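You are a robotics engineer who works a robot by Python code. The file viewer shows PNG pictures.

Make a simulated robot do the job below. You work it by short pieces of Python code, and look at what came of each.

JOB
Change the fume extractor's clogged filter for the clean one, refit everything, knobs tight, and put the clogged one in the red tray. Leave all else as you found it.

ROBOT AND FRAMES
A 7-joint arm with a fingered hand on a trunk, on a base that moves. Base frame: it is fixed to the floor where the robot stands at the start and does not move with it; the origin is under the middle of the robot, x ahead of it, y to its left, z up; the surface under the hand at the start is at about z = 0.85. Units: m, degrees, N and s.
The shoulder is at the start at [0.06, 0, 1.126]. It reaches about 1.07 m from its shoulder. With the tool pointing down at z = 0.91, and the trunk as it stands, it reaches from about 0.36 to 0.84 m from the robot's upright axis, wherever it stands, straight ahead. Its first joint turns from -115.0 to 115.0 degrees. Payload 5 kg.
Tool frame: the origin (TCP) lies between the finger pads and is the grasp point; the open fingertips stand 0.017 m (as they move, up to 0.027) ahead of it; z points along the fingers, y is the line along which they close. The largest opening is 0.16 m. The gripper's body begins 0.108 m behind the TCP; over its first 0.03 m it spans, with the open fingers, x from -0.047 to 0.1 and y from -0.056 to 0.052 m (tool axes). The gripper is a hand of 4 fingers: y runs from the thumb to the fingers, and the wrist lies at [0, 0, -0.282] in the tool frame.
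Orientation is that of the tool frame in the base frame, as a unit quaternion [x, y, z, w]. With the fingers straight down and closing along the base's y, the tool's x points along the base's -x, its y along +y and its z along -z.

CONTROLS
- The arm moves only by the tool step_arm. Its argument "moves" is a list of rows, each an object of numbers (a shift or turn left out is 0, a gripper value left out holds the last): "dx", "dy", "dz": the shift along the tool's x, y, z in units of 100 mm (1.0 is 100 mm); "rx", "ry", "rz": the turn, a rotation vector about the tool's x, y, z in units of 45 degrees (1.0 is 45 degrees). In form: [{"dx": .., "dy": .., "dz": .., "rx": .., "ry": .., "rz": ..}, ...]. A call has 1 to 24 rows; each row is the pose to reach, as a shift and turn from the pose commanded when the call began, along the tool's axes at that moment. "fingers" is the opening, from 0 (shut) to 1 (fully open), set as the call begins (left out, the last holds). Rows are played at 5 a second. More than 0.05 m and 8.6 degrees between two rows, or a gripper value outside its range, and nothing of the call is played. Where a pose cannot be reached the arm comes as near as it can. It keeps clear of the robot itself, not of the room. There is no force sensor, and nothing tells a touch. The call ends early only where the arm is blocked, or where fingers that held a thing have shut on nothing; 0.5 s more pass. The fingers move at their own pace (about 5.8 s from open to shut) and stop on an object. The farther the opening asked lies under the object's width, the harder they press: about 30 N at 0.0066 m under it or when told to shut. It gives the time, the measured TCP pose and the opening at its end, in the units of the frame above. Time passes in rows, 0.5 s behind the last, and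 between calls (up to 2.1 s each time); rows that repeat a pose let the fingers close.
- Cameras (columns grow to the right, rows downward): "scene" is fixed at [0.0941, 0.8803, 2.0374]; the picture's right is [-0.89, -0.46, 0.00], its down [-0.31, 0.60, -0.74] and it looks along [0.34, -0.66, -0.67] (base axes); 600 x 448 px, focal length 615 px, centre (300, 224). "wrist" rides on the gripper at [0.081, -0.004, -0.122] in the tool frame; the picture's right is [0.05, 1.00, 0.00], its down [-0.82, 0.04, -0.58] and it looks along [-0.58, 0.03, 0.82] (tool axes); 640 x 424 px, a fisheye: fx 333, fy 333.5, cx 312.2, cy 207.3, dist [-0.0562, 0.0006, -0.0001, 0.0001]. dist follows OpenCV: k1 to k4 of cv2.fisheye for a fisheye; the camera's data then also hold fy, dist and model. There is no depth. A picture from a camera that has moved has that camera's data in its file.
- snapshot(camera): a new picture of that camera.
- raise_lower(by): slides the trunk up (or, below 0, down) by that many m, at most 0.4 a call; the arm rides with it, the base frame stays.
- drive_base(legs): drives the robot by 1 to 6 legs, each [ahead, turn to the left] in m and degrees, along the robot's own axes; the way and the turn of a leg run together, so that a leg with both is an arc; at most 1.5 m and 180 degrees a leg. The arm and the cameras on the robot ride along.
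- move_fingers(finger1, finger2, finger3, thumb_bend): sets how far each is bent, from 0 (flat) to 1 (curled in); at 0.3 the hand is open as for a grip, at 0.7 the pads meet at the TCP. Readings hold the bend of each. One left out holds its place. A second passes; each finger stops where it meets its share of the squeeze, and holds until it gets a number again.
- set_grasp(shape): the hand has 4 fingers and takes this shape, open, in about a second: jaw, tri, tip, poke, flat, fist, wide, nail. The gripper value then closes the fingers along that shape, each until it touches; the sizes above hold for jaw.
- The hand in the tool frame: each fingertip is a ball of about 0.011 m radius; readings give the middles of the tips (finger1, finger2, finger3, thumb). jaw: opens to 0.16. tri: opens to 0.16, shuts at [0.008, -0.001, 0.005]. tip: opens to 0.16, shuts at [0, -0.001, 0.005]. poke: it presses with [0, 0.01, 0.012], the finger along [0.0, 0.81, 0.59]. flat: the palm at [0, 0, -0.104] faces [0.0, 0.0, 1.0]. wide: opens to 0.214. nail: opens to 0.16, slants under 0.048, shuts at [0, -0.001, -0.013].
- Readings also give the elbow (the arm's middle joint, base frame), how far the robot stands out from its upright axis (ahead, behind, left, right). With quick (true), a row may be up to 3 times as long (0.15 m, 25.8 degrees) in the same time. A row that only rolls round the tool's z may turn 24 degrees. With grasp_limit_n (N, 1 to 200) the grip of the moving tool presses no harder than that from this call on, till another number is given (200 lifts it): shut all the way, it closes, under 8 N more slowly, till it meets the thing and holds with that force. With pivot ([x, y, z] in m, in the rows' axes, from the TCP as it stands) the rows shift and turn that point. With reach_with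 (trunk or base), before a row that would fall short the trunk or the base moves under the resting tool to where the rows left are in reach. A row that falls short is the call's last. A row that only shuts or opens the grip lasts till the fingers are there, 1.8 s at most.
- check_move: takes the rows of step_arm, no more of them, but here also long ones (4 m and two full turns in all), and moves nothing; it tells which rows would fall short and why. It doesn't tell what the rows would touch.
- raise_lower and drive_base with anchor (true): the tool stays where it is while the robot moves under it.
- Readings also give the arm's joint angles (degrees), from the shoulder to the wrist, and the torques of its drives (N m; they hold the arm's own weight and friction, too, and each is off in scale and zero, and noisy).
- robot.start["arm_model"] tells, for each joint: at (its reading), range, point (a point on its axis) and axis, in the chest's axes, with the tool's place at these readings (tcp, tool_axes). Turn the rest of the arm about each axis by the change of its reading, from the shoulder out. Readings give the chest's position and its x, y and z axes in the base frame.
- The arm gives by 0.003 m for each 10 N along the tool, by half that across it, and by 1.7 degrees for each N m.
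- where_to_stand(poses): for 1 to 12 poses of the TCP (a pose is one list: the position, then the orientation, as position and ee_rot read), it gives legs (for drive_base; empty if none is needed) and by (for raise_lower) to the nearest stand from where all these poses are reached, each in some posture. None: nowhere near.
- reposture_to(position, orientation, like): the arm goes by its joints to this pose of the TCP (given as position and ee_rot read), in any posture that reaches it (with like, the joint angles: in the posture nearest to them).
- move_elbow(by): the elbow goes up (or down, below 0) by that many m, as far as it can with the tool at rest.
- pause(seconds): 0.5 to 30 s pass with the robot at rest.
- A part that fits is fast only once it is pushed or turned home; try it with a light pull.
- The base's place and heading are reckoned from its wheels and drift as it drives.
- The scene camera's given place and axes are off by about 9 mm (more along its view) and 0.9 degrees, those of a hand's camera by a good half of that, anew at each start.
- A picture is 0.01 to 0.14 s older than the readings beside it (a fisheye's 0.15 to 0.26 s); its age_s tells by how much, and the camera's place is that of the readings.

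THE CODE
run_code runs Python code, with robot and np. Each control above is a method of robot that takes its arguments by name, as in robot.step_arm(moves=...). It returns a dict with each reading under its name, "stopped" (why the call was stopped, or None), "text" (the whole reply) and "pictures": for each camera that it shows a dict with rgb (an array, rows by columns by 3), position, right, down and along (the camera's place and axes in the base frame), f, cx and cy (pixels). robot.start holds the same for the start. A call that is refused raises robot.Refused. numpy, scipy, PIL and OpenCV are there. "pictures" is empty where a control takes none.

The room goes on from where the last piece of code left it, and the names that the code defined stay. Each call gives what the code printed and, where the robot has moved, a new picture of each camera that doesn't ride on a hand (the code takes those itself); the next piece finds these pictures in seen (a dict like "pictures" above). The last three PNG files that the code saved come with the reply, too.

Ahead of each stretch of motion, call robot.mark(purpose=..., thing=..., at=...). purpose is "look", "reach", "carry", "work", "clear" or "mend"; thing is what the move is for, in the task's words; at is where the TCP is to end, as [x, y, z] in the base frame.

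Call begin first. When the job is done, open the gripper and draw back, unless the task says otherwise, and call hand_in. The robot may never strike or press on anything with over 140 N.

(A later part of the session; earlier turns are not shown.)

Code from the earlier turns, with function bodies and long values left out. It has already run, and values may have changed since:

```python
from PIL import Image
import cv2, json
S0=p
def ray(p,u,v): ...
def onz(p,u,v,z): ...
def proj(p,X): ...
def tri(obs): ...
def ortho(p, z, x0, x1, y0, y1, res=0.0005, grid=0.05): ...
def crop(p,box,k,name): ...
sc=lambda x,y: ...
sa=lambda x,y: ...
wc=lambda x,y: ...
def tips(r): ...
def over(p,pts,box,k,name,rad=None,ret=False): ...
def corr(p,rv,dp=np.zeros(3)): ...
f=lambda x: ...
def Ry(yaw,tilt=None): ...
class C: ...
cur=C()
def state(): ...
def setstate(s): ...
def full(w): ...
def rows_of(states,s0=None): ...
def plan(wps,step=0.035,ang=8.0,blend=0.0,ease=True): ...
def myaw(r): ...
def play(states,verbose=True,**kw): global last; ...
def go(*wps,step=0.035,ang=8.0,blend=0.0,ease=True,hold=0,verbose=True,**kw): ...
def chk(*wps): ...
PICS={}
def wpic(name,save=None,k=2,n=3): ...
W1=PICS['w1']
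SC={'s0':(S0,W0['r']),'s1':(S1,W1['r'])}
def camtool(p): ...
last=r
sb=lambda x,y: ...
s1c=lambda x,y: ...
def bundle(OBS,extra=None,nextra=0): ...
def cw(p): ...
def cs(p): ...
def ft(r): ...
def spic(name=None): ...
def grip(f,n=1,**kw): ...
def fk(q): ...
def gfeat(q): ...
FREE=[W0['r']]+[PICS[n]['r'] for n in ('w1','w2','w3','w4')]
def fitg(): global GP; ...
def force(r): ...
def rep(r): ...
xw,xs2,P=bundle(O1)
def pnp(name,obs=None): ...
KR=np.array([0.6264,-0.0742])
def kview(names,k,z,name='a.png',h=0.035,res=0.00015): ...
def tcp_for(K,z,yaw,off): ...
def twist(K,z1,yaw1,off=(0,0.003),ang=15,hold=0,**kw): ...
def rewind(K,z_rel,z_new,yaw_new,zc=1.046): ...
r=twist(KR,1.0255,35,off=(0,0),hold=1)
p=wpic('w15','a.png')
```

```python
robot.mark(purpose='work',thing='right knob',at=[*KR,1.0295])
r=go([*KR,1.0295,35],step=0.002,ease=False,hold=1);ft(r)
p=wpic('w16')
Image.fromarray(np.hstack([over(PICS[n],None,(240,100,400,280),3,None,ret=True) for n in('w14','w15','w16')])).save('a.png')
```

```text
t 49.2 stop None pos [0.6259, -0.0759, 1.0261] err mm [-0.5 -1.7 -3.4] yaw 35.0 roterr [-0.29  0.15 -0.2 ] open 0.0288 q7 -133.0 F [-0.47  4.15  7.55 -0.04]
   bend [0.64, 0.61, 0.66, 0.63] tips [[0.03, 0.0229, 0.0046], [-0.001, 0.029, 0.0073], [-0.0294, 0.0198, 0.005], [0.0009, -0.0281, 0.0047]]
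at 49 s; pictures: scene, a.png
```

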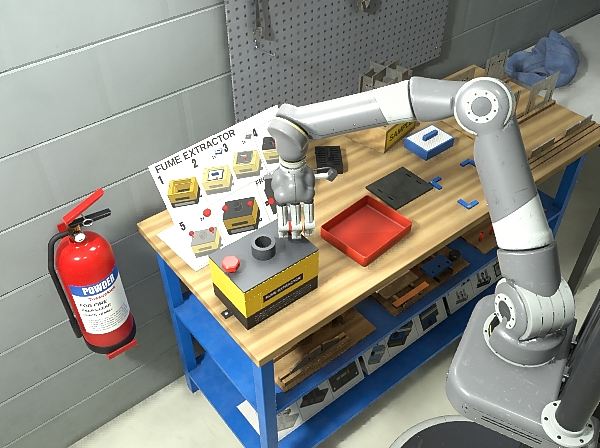

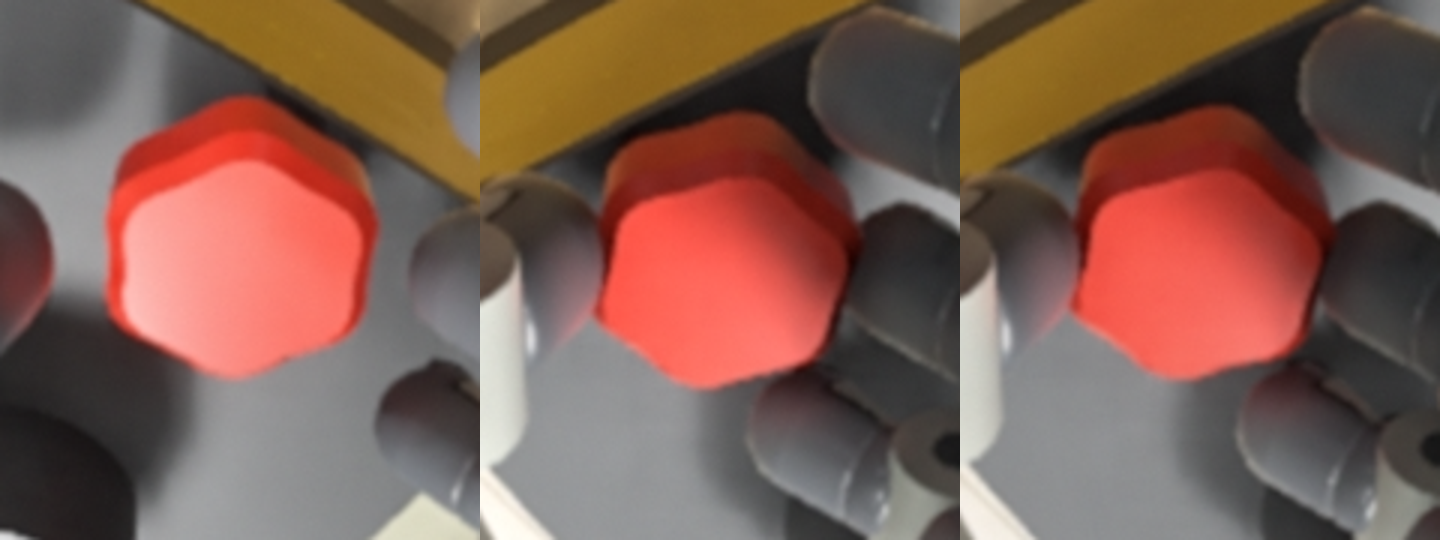

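```python
robot.mark(purpose='reach',thing='right knob',at=[*KR,1.0255])
r=rewind(KR,1.026,1.0255,-276,zc=1.048)
p=wpic('w17');FREE.append(p['r'])
kview(['w4','w14','w17'],KR,1.0215)
kview(['w4','w14','w17'],KR,1.028,'b.png')
s=spic()
Image.fromarray(np.hstack([over(q,None,(275,210,315,250),16,None,ret=True) for q in(S0,s)])).save('c.png')
```

```text
t 50.5 stop None pos [0.6269, -0.0754, 1.0277] err mm [ 0.5 -1.2  1.7] yaw 35.0 roterr [-0.36  0.01 -0.2 ] open 0.0528 q7 -132.9 F [-0.32 -0.42  0.2  -0.02]
t 54.8 stop None pos [0.6272, -0.0749, 1.0253] err mm [ 0.8 -0.7 -0.2] yaw -276.0 roterr [-0.32  0.02 -0.16] open 0.0533 q7 158.3 F [ 0.4   0.13 -0.09  0.01]
at 55 s; pictures: scene, a.png, b.png, c.png
```

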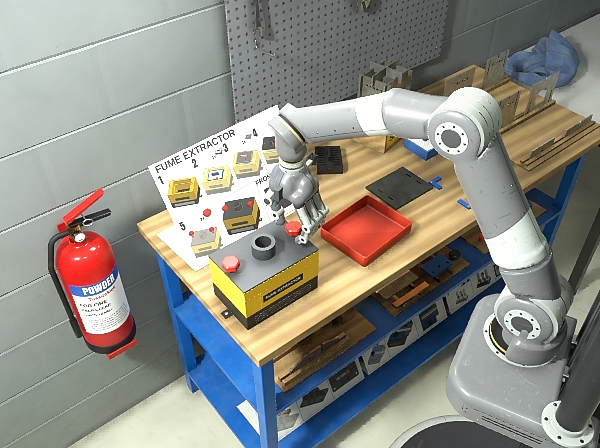

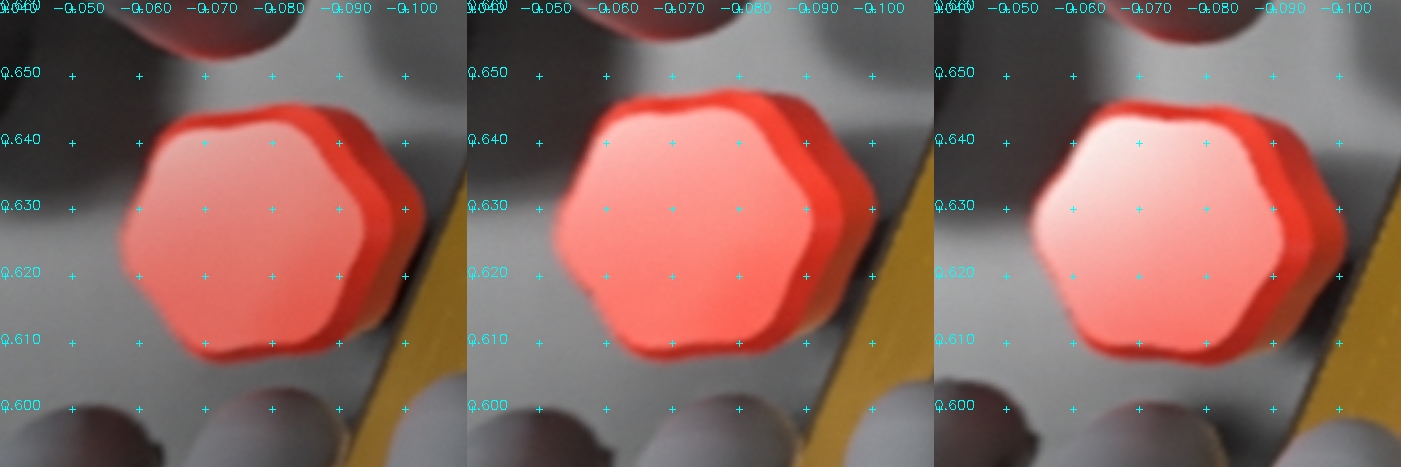

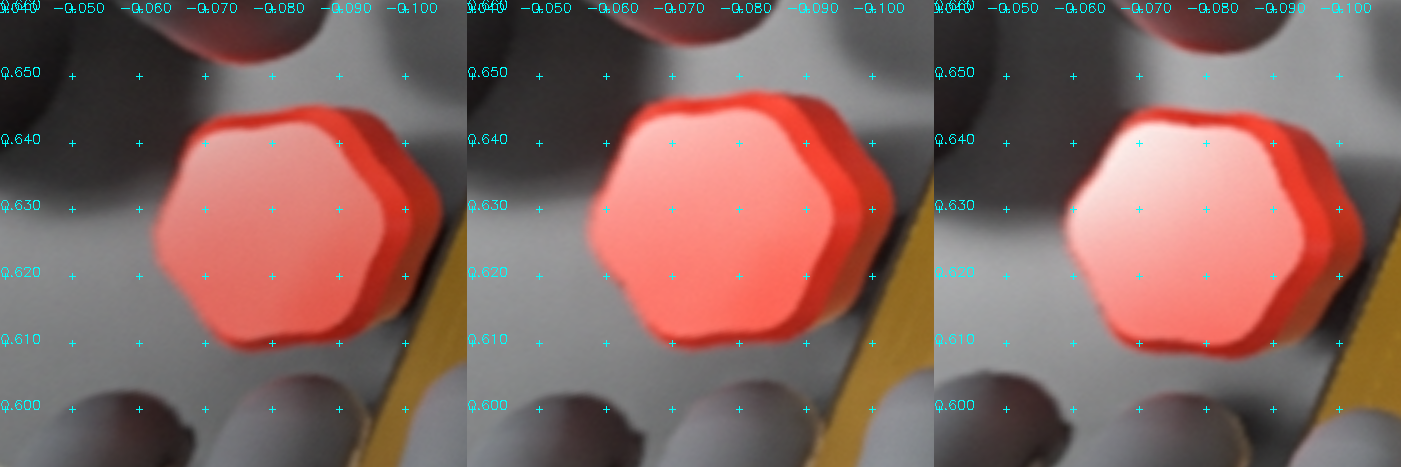

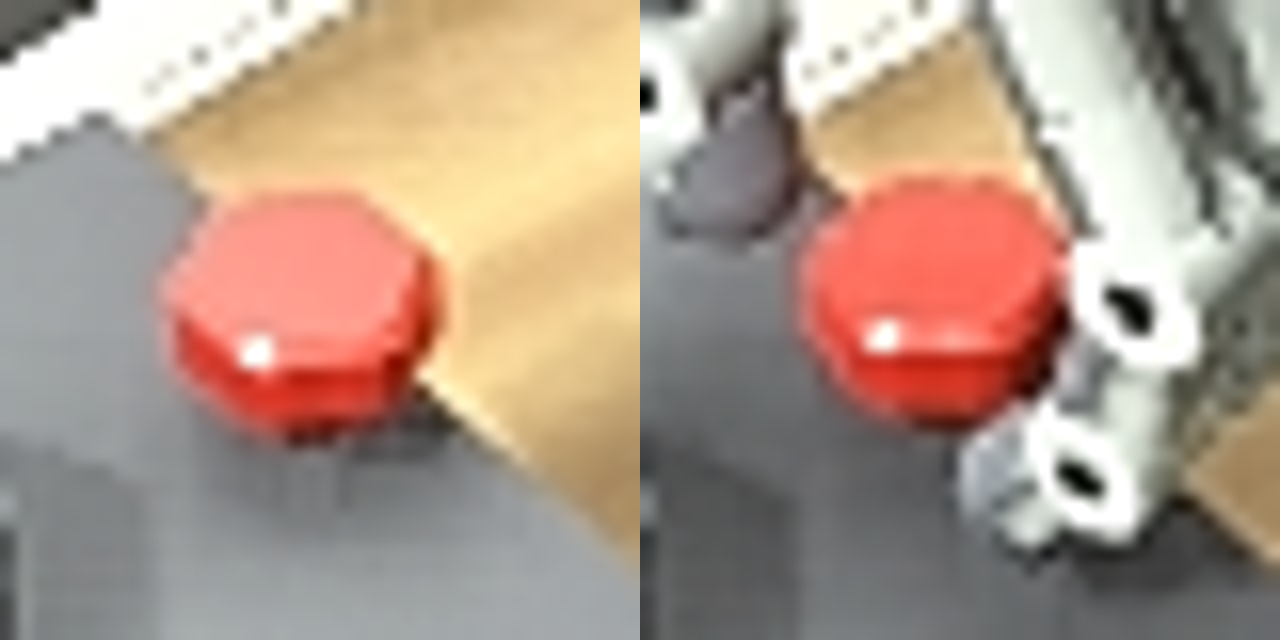

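```python
def mf(**kw):
    global last
    r=robot.move_fingers(**kw); last=r; rep(r); ft(r); return r
r=go([*KR,1.0227,-276],ease=False)
r=mf(finger1=0.72,finger2=0.70,finger3=0.72,thumb_bend=0.66)
p=wpic('w18','a.png')
```

```text
t 55.2 stop None pos [0.6287, -0.0741, 1.0238] err mm [2.3 0.1 1.1] yaw -276.0 roterr [-0.16  0.01 -0.  ] open 0.0533 q7 158.3 F [ 0.41  0.18 -0.29 -0.02]
t 56.4 stop None pos [0.6326, -0.0749, 1.025] err mm [ 6.2 -0.7  2.3] yaw -276.0 roterr [-0.33 -0.14  0.16] open 0.029 q7 158.1 F [-12.39   0.66  -2.76   0.02]
   bend [0.71, 0.57, 0.72, 0.66] tips [[0.0305, 0.0086, 0.0038], [-0.0002, 0.0337, 0.0107], [-0.0297, 0.0066, 0.0038], [-0.0005, -0.0225, 0.0061]]
at 56 s; pictures: scene, a.png
```

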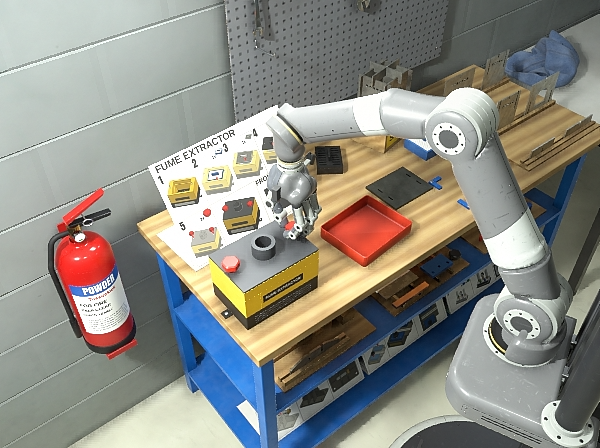

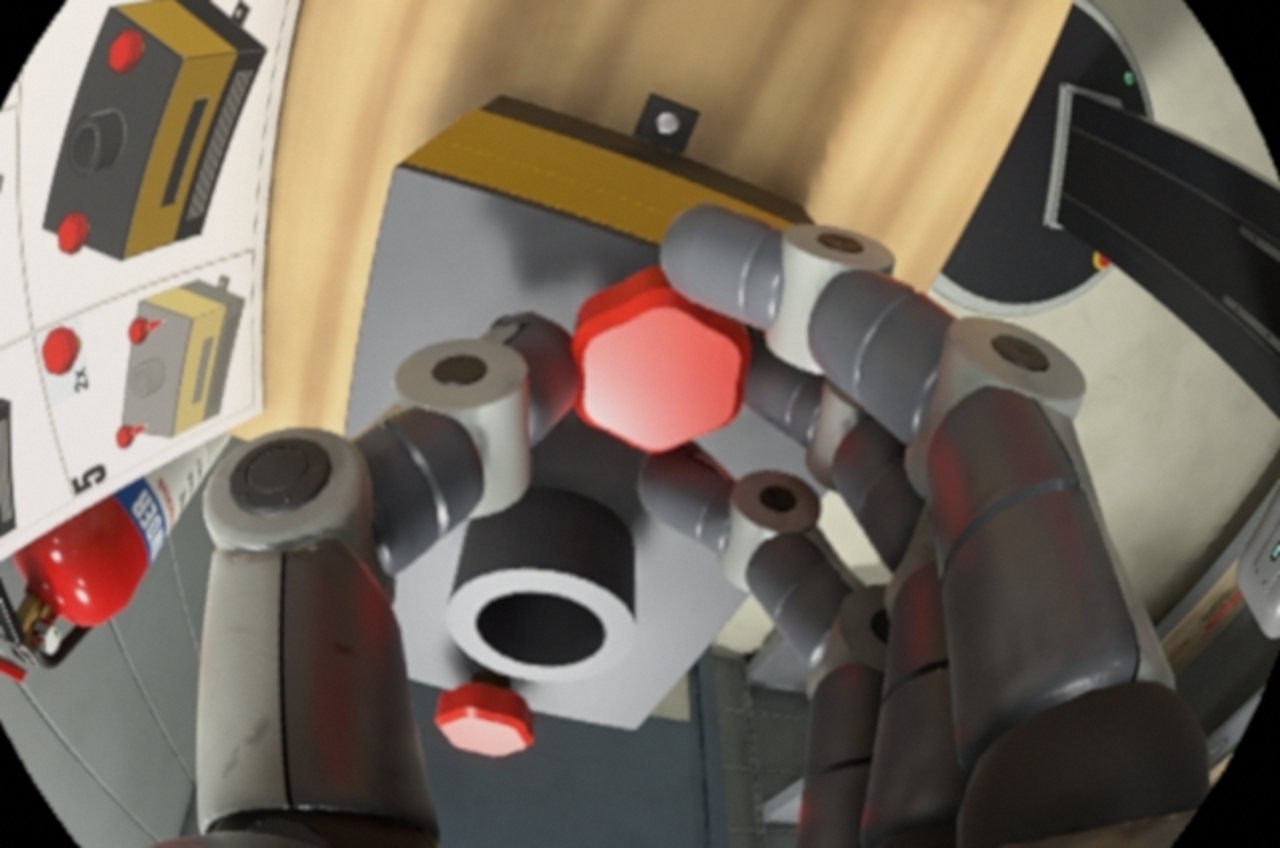

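```python
r=mf(thumb_bend=0.61)
p=wpic('w19','a.png')
```

```text
t 57.6 stop None pos [0.6274, -0.0739, 1.0246] err mm [1.  0.3 1.9] yaw -276.0 roterr [-0.16  0.01 -0.  ] open 0.0392 q7 158.3 F [ 0.48 -0.01 -0.27 -0.02]
   bend [0.7, 0.57, 0.72, 0.61] tips [[0.0298, 0.011, 0.0051], [-0.0002, 0.0337, 0.0107], [-0.0299, 0.0063, 0.004], [0.0003, -0.0345, 0.0051]]
at 58 s; pictures: scene, a.png
```

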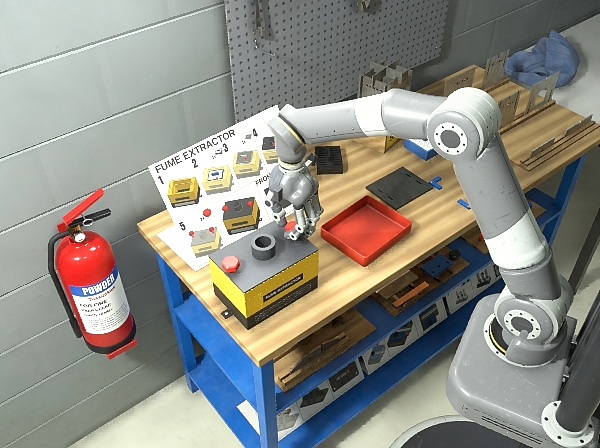

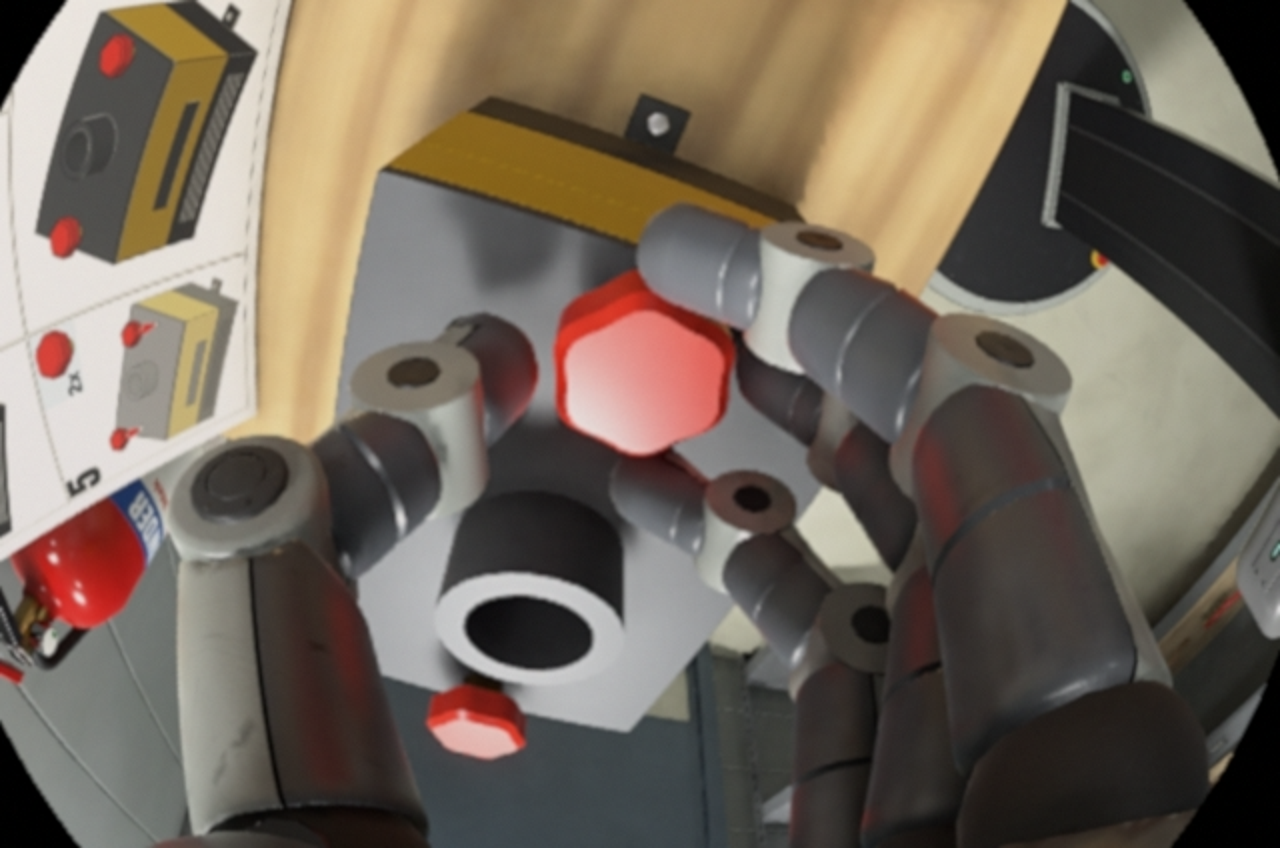

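```python
r=mf(finger2=0.70,thumb_bend=0.637)
p=wpic('w20','a.png')
```

```text
t 58.7 stop None pos [0.6278, -0.074, 1.0219] err mm [ 1.4  0.2 -0.8] yaw -276.0 roterr [-0.24  0.09 -0.  ] open 0.0309 q7 158.3 F [-2.3  -0.55 -0.09  0.09]
   bend [0.72, 0.6, 0.72, 0.63] tips [[0.0302, 0.0068, 0.004], [0.0001, 0.0303, 0.0104], [-0.0299, 0.0063, 0.004], [0.0, -0.0276, 0.0051]]
at 59 s; pictures: scene, a.png
```

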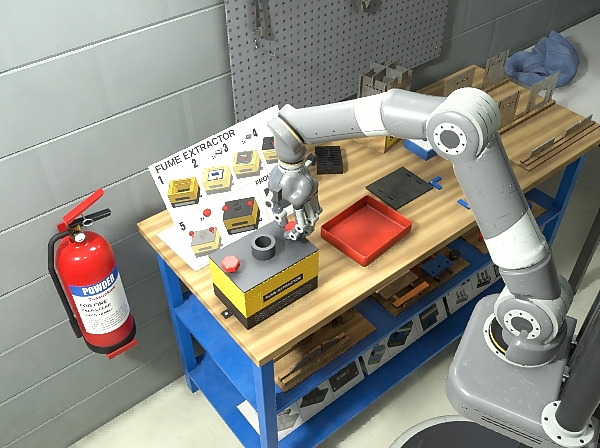

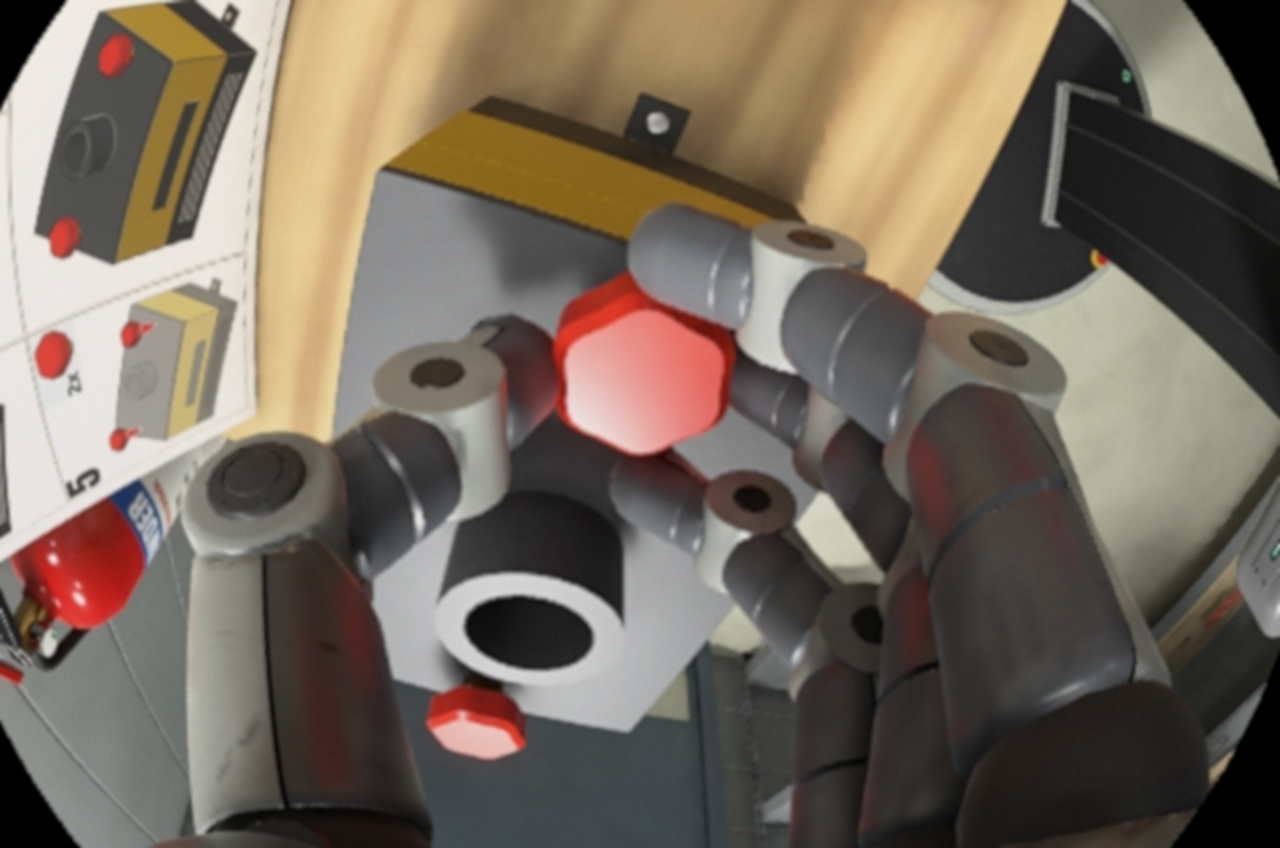

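```python
robot.mark(purpose='work',thing='right knob',at=[*KR,1.0265])
r=twist(KR,1.0265,44,off=(0,0),hold=1);ft(r)
p=wpic('w21','a.png')
```

```text
t 64.0 stop None pos [0.6252, -0.0757, 1.0276] err mm [-1.2 -1.5  1.1] yaw 44.0 roterr [ 0.26 -0.02  0.31] open 0.0316 q7 -141.3 F [-0.47  0.62 -0.47 -0.09]
   bend [0.72, 0.61, 0.72, 0.62] tips [[0.0302, 0.0056, 0.0041], [-0.0001, 0.0273, 0.0104], [-0.0299, 0.0063, 0.004], [0.0, -0.03, 0.0053]]
at 64 s; pictures: scene, a.png
```

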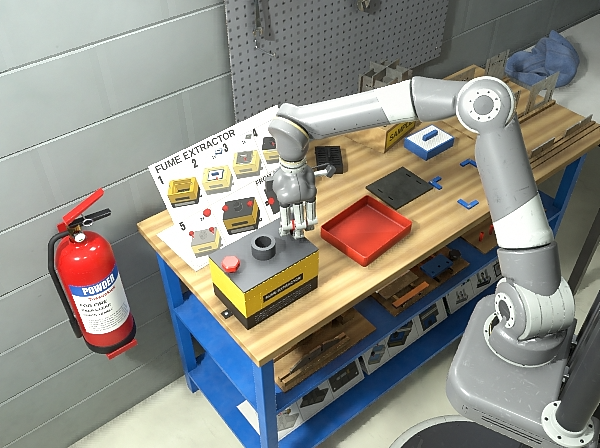

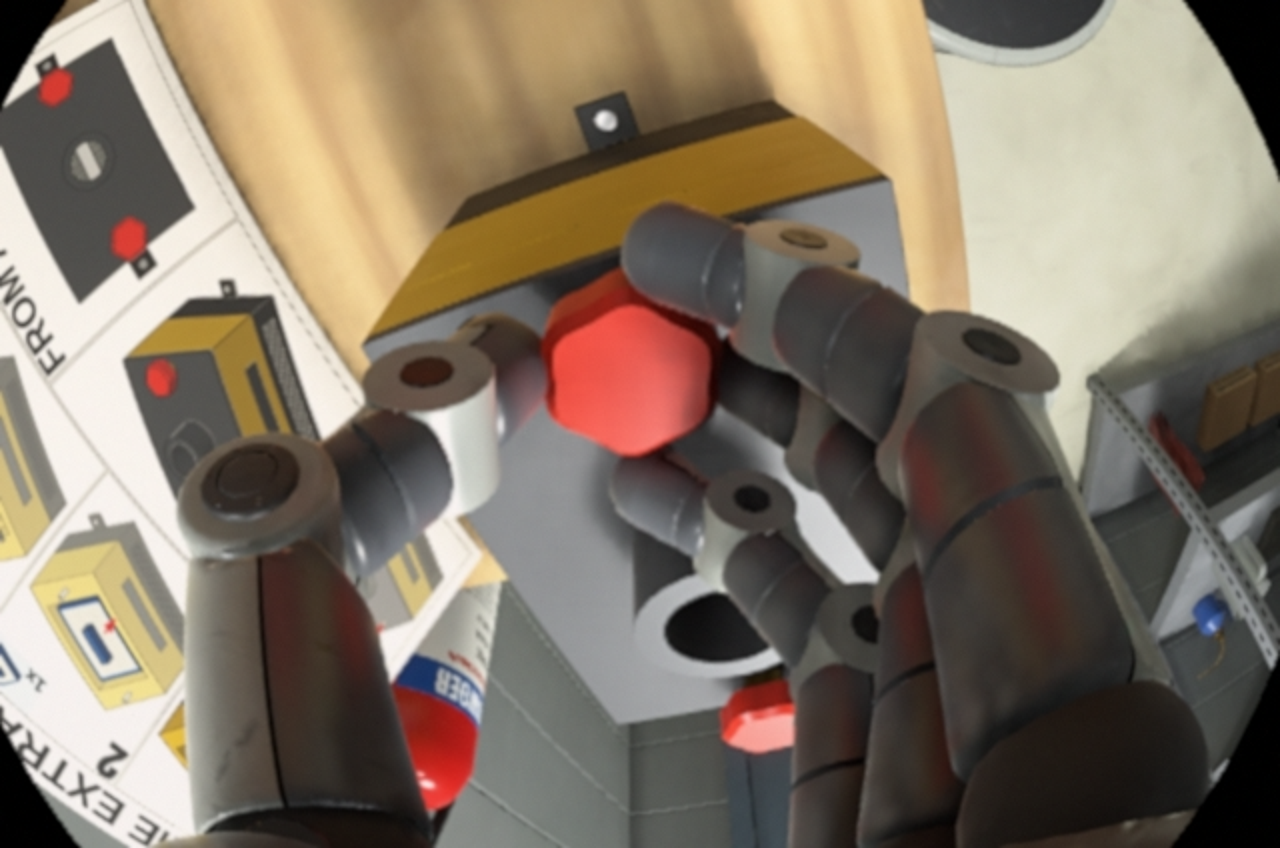

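```python
YB=np.degrees(np.arctan2(*(P['FR']-P['NR'])[[1,0]])); YB2=np.degrees(np.arctan2(*(P['NL']-P['NR'])[[1,0]]))-90;print(YB,YB2)
YB=-23.4
nb=np.array([np.cos(np.radians(YB)),np.sin(np.radians(YB))]); tb=np.array([-nb[1],nb[0]])
def nt(X): X=np.array(X)[...,:2]; return np.stack([X@nb,X@tb],-1)
def xy(n,t): return n*nb+t*tb
def orthob(p,z,n0,n1,t0,t1,res=0.0005,grid=0.05,col=(0,255,255)):
    ns=np.arange(n1,n0,-res); ts=np.arange(t1,t0,-res)
    N,Tt=np.meshgrid(ns,ts,indexing='ij')
    uv=proj(p,np.stack([N*nb[0]+Tt*tb[0],N*nb[1]+Tt*tb[1],np.full_like(N,z)],-1)).astype(np.float32)
    im=cv2.remap(p['rgb'],uv[...,0],uv[...,1],cv2.INTER_CUBIC).copy()
    if grid:
        for x in np.arange(np.ceil(n0/grid)*grid,n1,grid):
            r=int(round((n1-x)/res)); cv2.putText(im,'%.2f'%x,(0,r+4),0,0.4,col,1)
            for y in np.arange(np.ceil(t0/grid)*grid,t1,grid):
                c=int(round((t1-y)/res)); cv2.drawMarker(im,(c,r),col,cv2.MARKER_CROSS,7,1)
        for y in np.arange(np.ceil(t0/grid)*grid,t1,grid):
            c=int(round((t1-y)/res)); cv2.putText(im,'%.2f'%y,(c-14,12),0,0.4,col,1)
    return im
for n in P: print(n,nt(P[n]),P[n][2])
Image.fromarray(orthob(cs(SC['s3'][0]),0.852,0.38,1.1,-0.75,0.5,0.001,0.05)).save('a.png')
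Image.fromarray(orthob(cw(W1),0.852,0.38,1.1,-0.75,0.5,0.001,0.05)).save('b.png')
```

```text
-23.38276036089949 -23.425935609798984
NR [0.5292 0.1634] 0.9946155003764305
FR [0.679  0.1634] 0.9943385223730532
NL [0.5293 0.3839] 0.9932849465728176
bolt [0.6053 0.1521] 0.8523364889182565
KR [0.6045 0.1804] 1.0213617912706188
SP [0.6039 0.2729] 1.027389637072384
KL [0.6041 0.3664] 1.0228545553271016
card [ 0.7991 -0.0424] 0.8576909680265256
bNR [0.5304 0.1643] 0.8544790967812981
bFR [0.6796 0.1655] 0.851607853250999
FL [0.6791 0.3839] 0.9930079685694402
at 64 s; pictures: a.png, b.png
```

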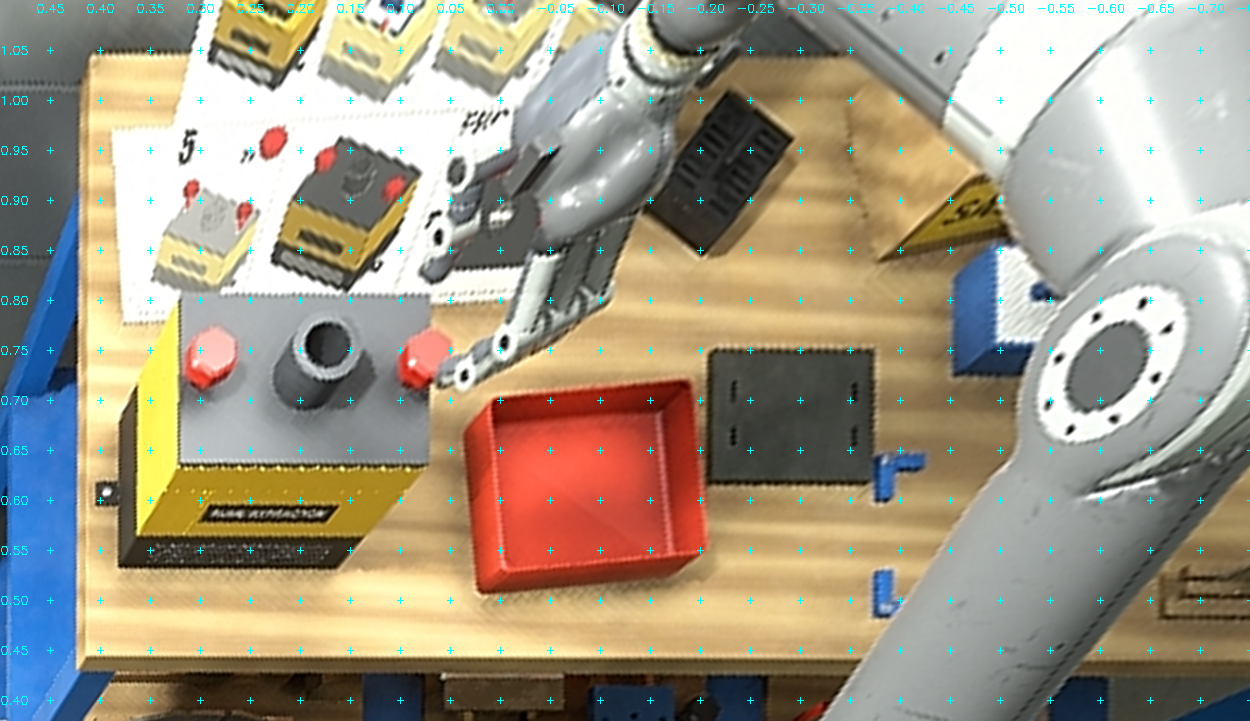

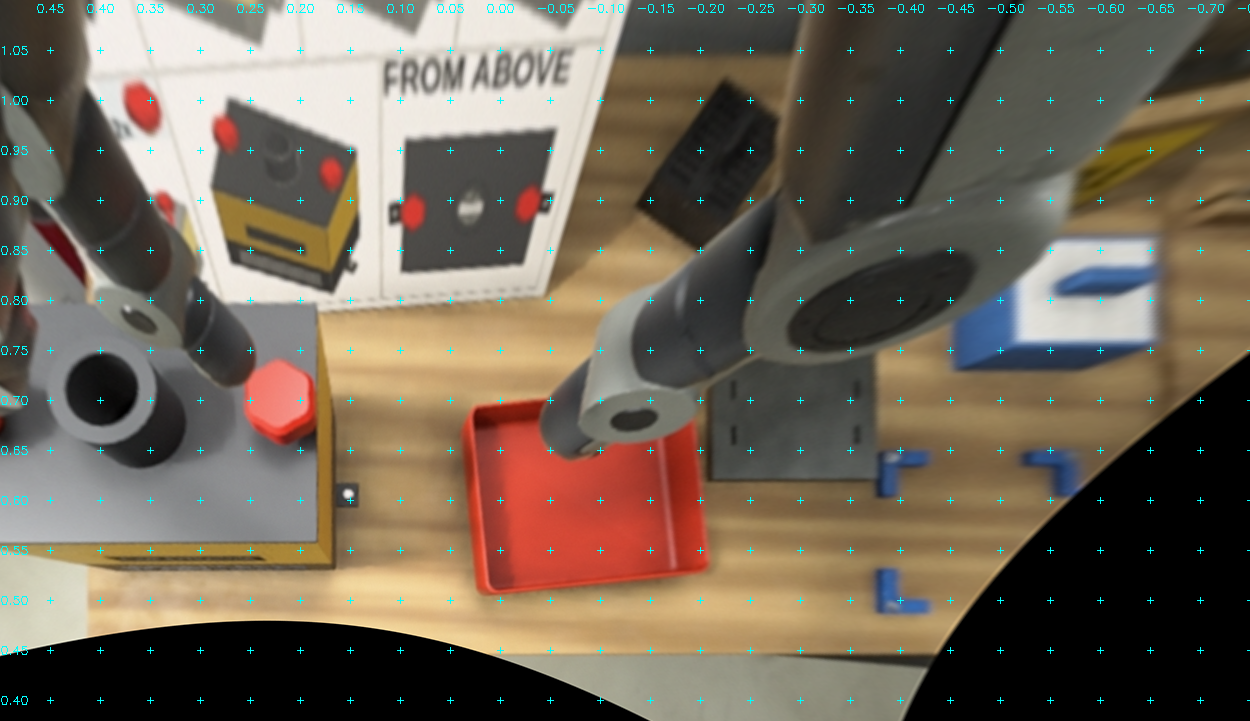

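```python
PK1=xy(0.722,0.072); print(PK1)
chk([*KR,1.06,44],[*PK1,1.04,40],[*PK1,0.877,40])
robot.mark(purpose='carry',thing='right knob',at=[*PK1,0.877])
r=go([*KR,1.034,44],step=0.004,ease=False)
if force(r)[2]<4:
    r=go([*KR,1.058,44],step=0.012,ease=False)
ft(r);p=wpic('w22','a.png')
crop(spic(),(240,160,340,270),10,'c.png')
```

```text
[ 0.6912 -0.2207]
every row is in reach
fingertips at the last pose, as now bent (base frame): [[0.665, -0.235, 0.874], [0.674, -0.2, 0.868], [0.711, -0.197, 0.874], [0.711, -0.244, 0.873]]
t 64.8 stop None pos [0.6274, -0.0743, 1.036] err mm [ 1.  -0.1  2. ] yaw 44.0 roterr [ 0.04 -0.11  0.16] open 0.0315 q7 -141.8 F [-2.87  1.81  0.55 -0.04]
t 65.8 stop None pos [0.6269, -0.0731, 1.0567] err mm [ 0.5  1.1 -1.3] yaw 44.0 roterr [0.11 0.04 0.05] open 0.0294 q7 -144.0 F [ 0.13  0.11 -0.5   0.03]
   bend [0.71, 0.59, 0.72, 0.63] tips [[0.0305, 0.0074, 0.0048], [-0.0004, 0.0309, 0.0097], [-0.0299, 0.0063, 0.004], [0.0005, -0.0246, 0.0032]]
at 66 s; pictures: scene, a.png, c.png
```

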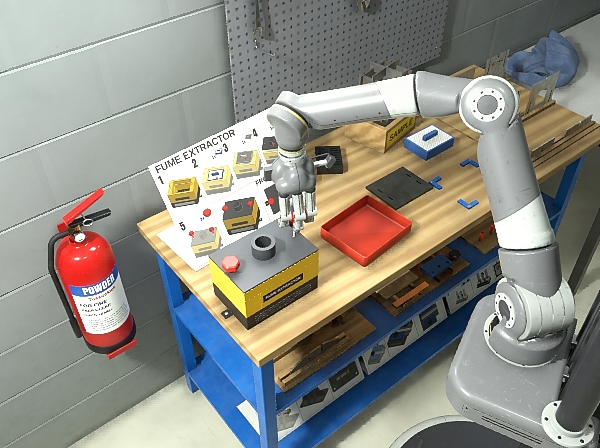

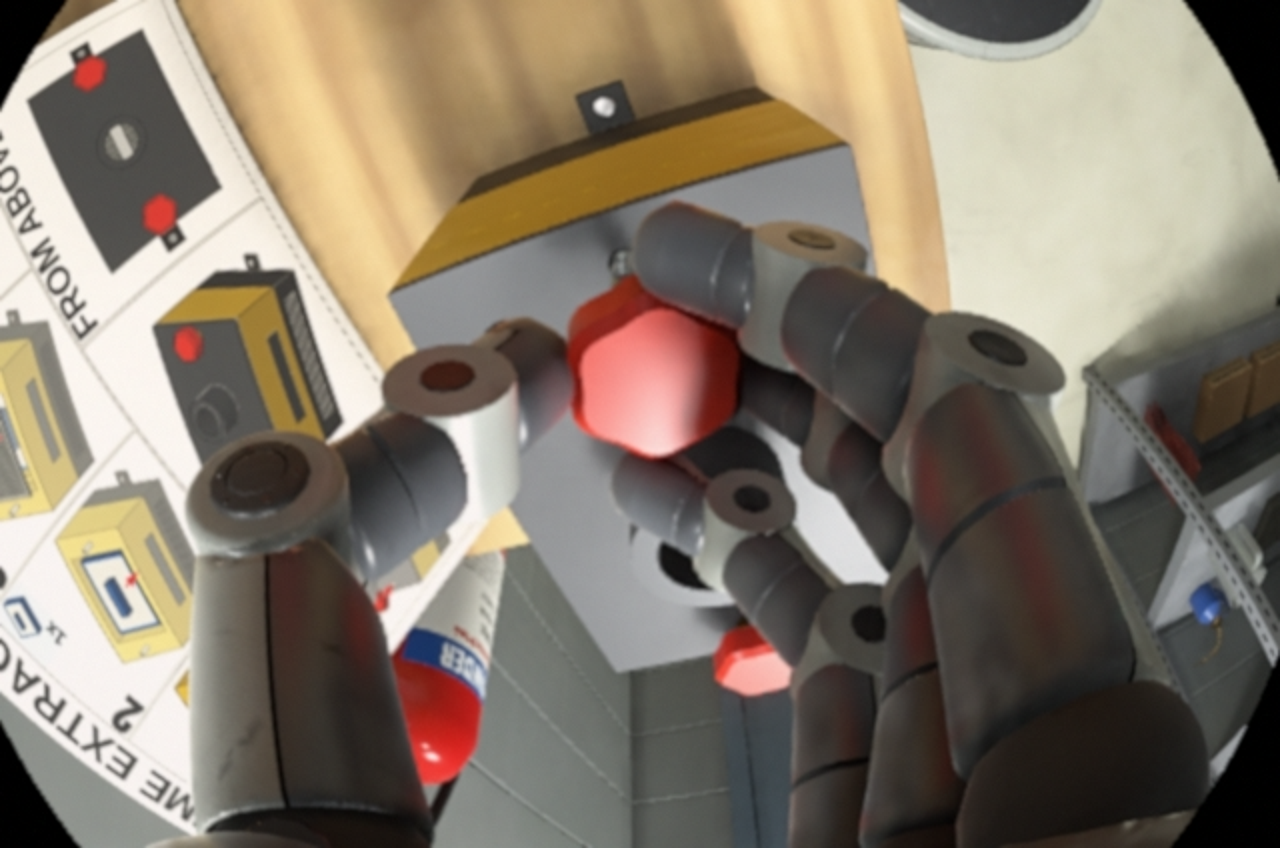

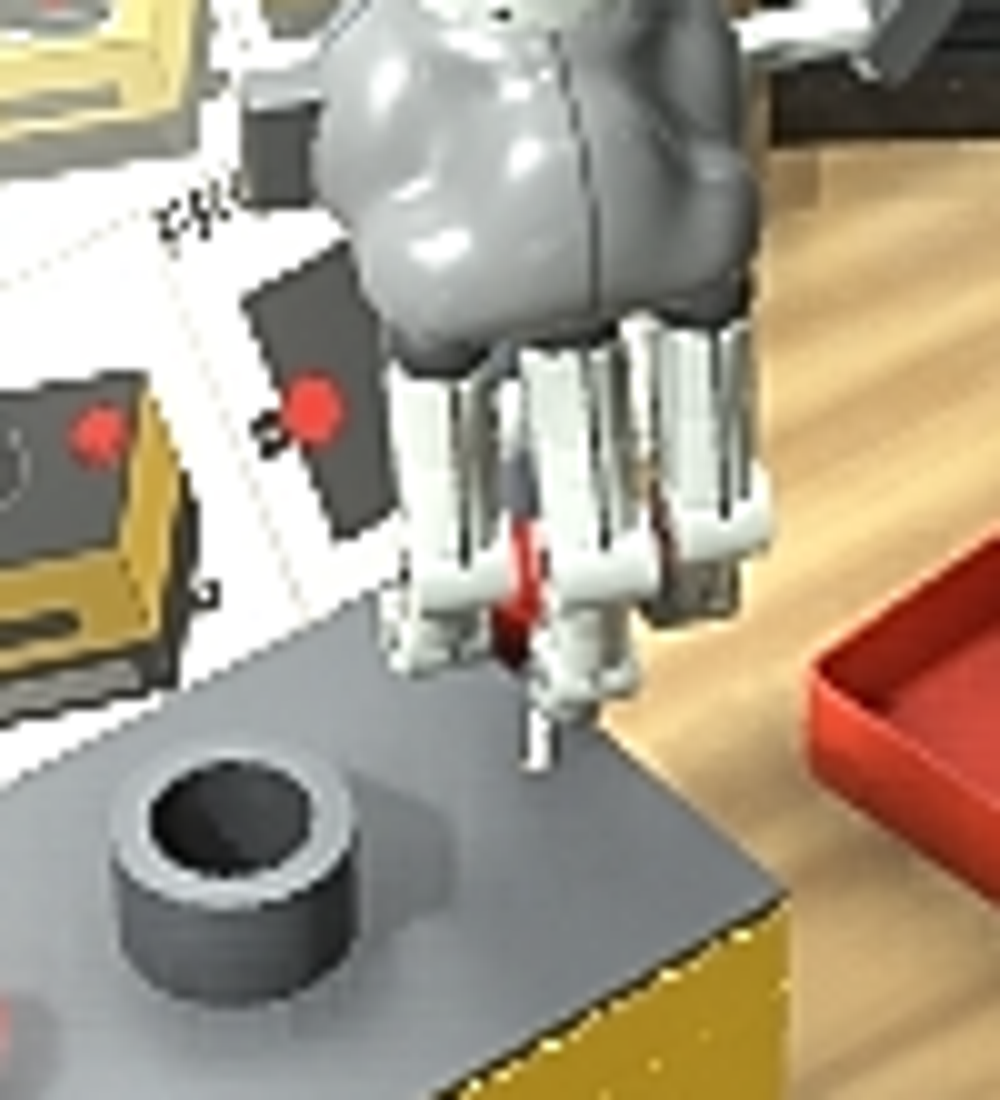

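```python
FREE.append(PICS['w22']['r']);FREE.append(PICS['w17']['r']);fitg()
r=go([*PK1,1.058,40],[*PK1,0.90,40],[*PK1,0.885,40],step=0.028,blend=1.2,hold=1);ft(r)
p=wpic('w23','a.png')
F0=force(r)
crop(spic(),(260,140,380,270),9,'c.png')
```

```text
t 68.7 stop None pos [0.6921, -0.2197, 0.8836] err mm [ 0.9  1.  -1.4] yaw 40.0 roterr [-0.15  0.07  0.24] open 0.0293 q7 -147.0 F [ 0.29 -0.27  1.17 -0.08]
   bend [0.71, 0.59, 0.72, 0.63] tips [[0.0305, 0.0074, 0.0048], [0.0001, 0.0313, 0.011], [-0.0299, 0.0063, 0.004], [0.0005, -0.0246, 0.0032]]
at 69 s; pictures: scene, a.png, c.png
```

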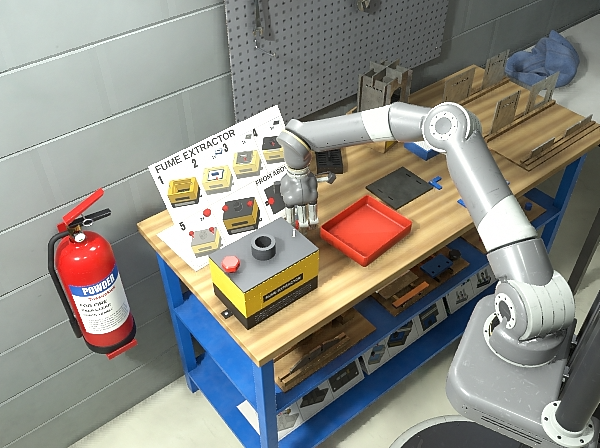

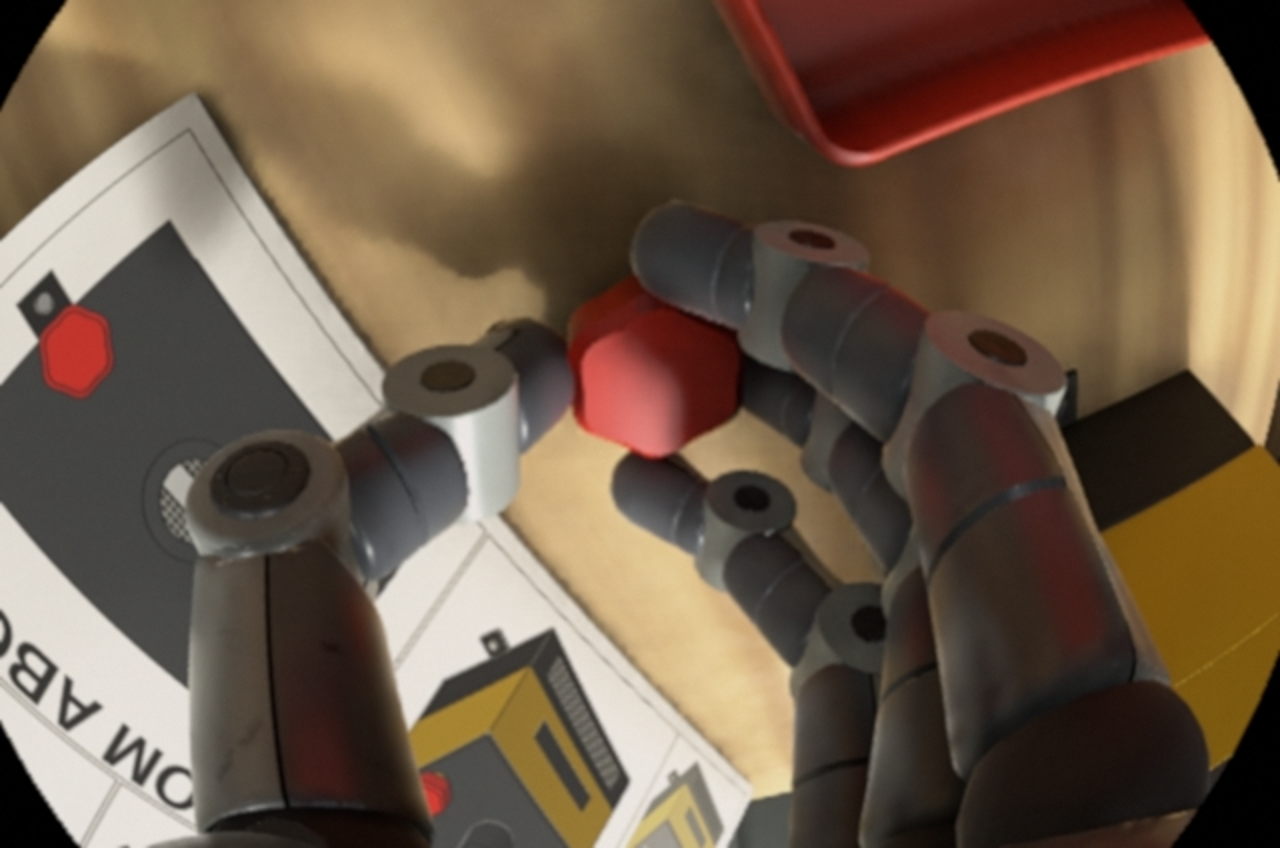

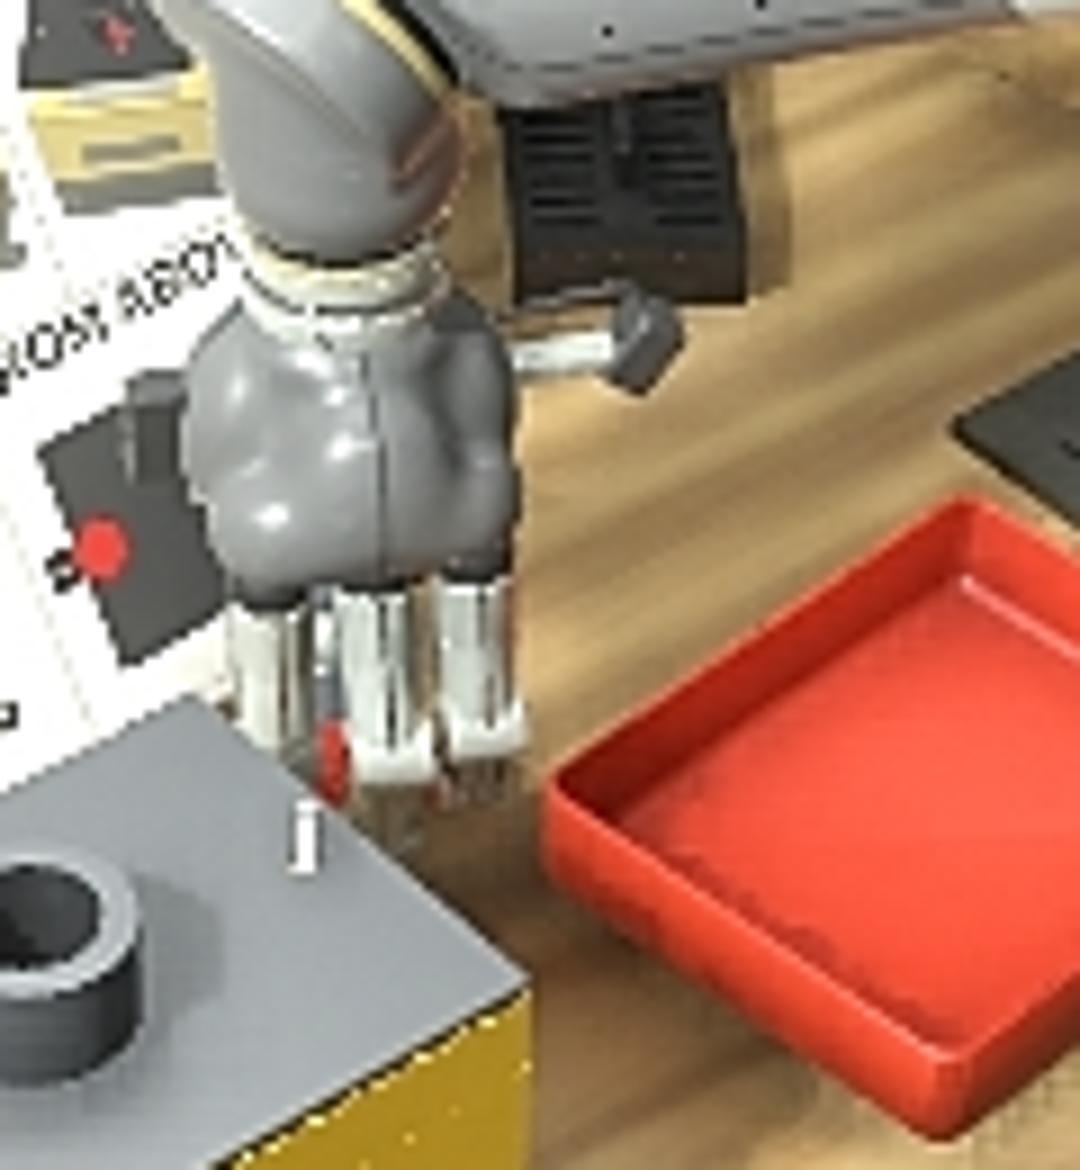

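```python
FREE.append(PICS['w23']['r']);fitg()
def touch_down(z_first,z_min,dz=0.0015,thr=2.0,step=0.004):
    f0=force(last)[2]; z=z_first
    while True:
        s=state(); s[2]=z
        r=go(s,step=step,ease=False,hold=1)
        if force(r)[2]<f0-thr or r['stopped']: return True
        if z-dz<z_min-1e-6: return False
        z-=dz
print(touch_down(0.876,0.871));ft(last)
p=wpic('w24','a.png')
```

```text
t 69.6 stop None pos [0.6914, -0.2218, 0.8784] err mm [ 0.2 -1.1  2.4] yaw 40.0 roterr [-0.22 -0.08  0.24] open 0.0294 q7 -146.7 F [-0.51 -0.45 -3.28 -0.03]
True
   bend [0.71, 0.59, 0.72, 0.63] tips [[0.0305, 0.0074, 0.0048], [0.0005, 0.0313, 0.0098], [-0.0299, 0.0063, 0.004], [0.0005, -0.0246, 0.0032]]
at 70 s; pictures: scene, a.png
```

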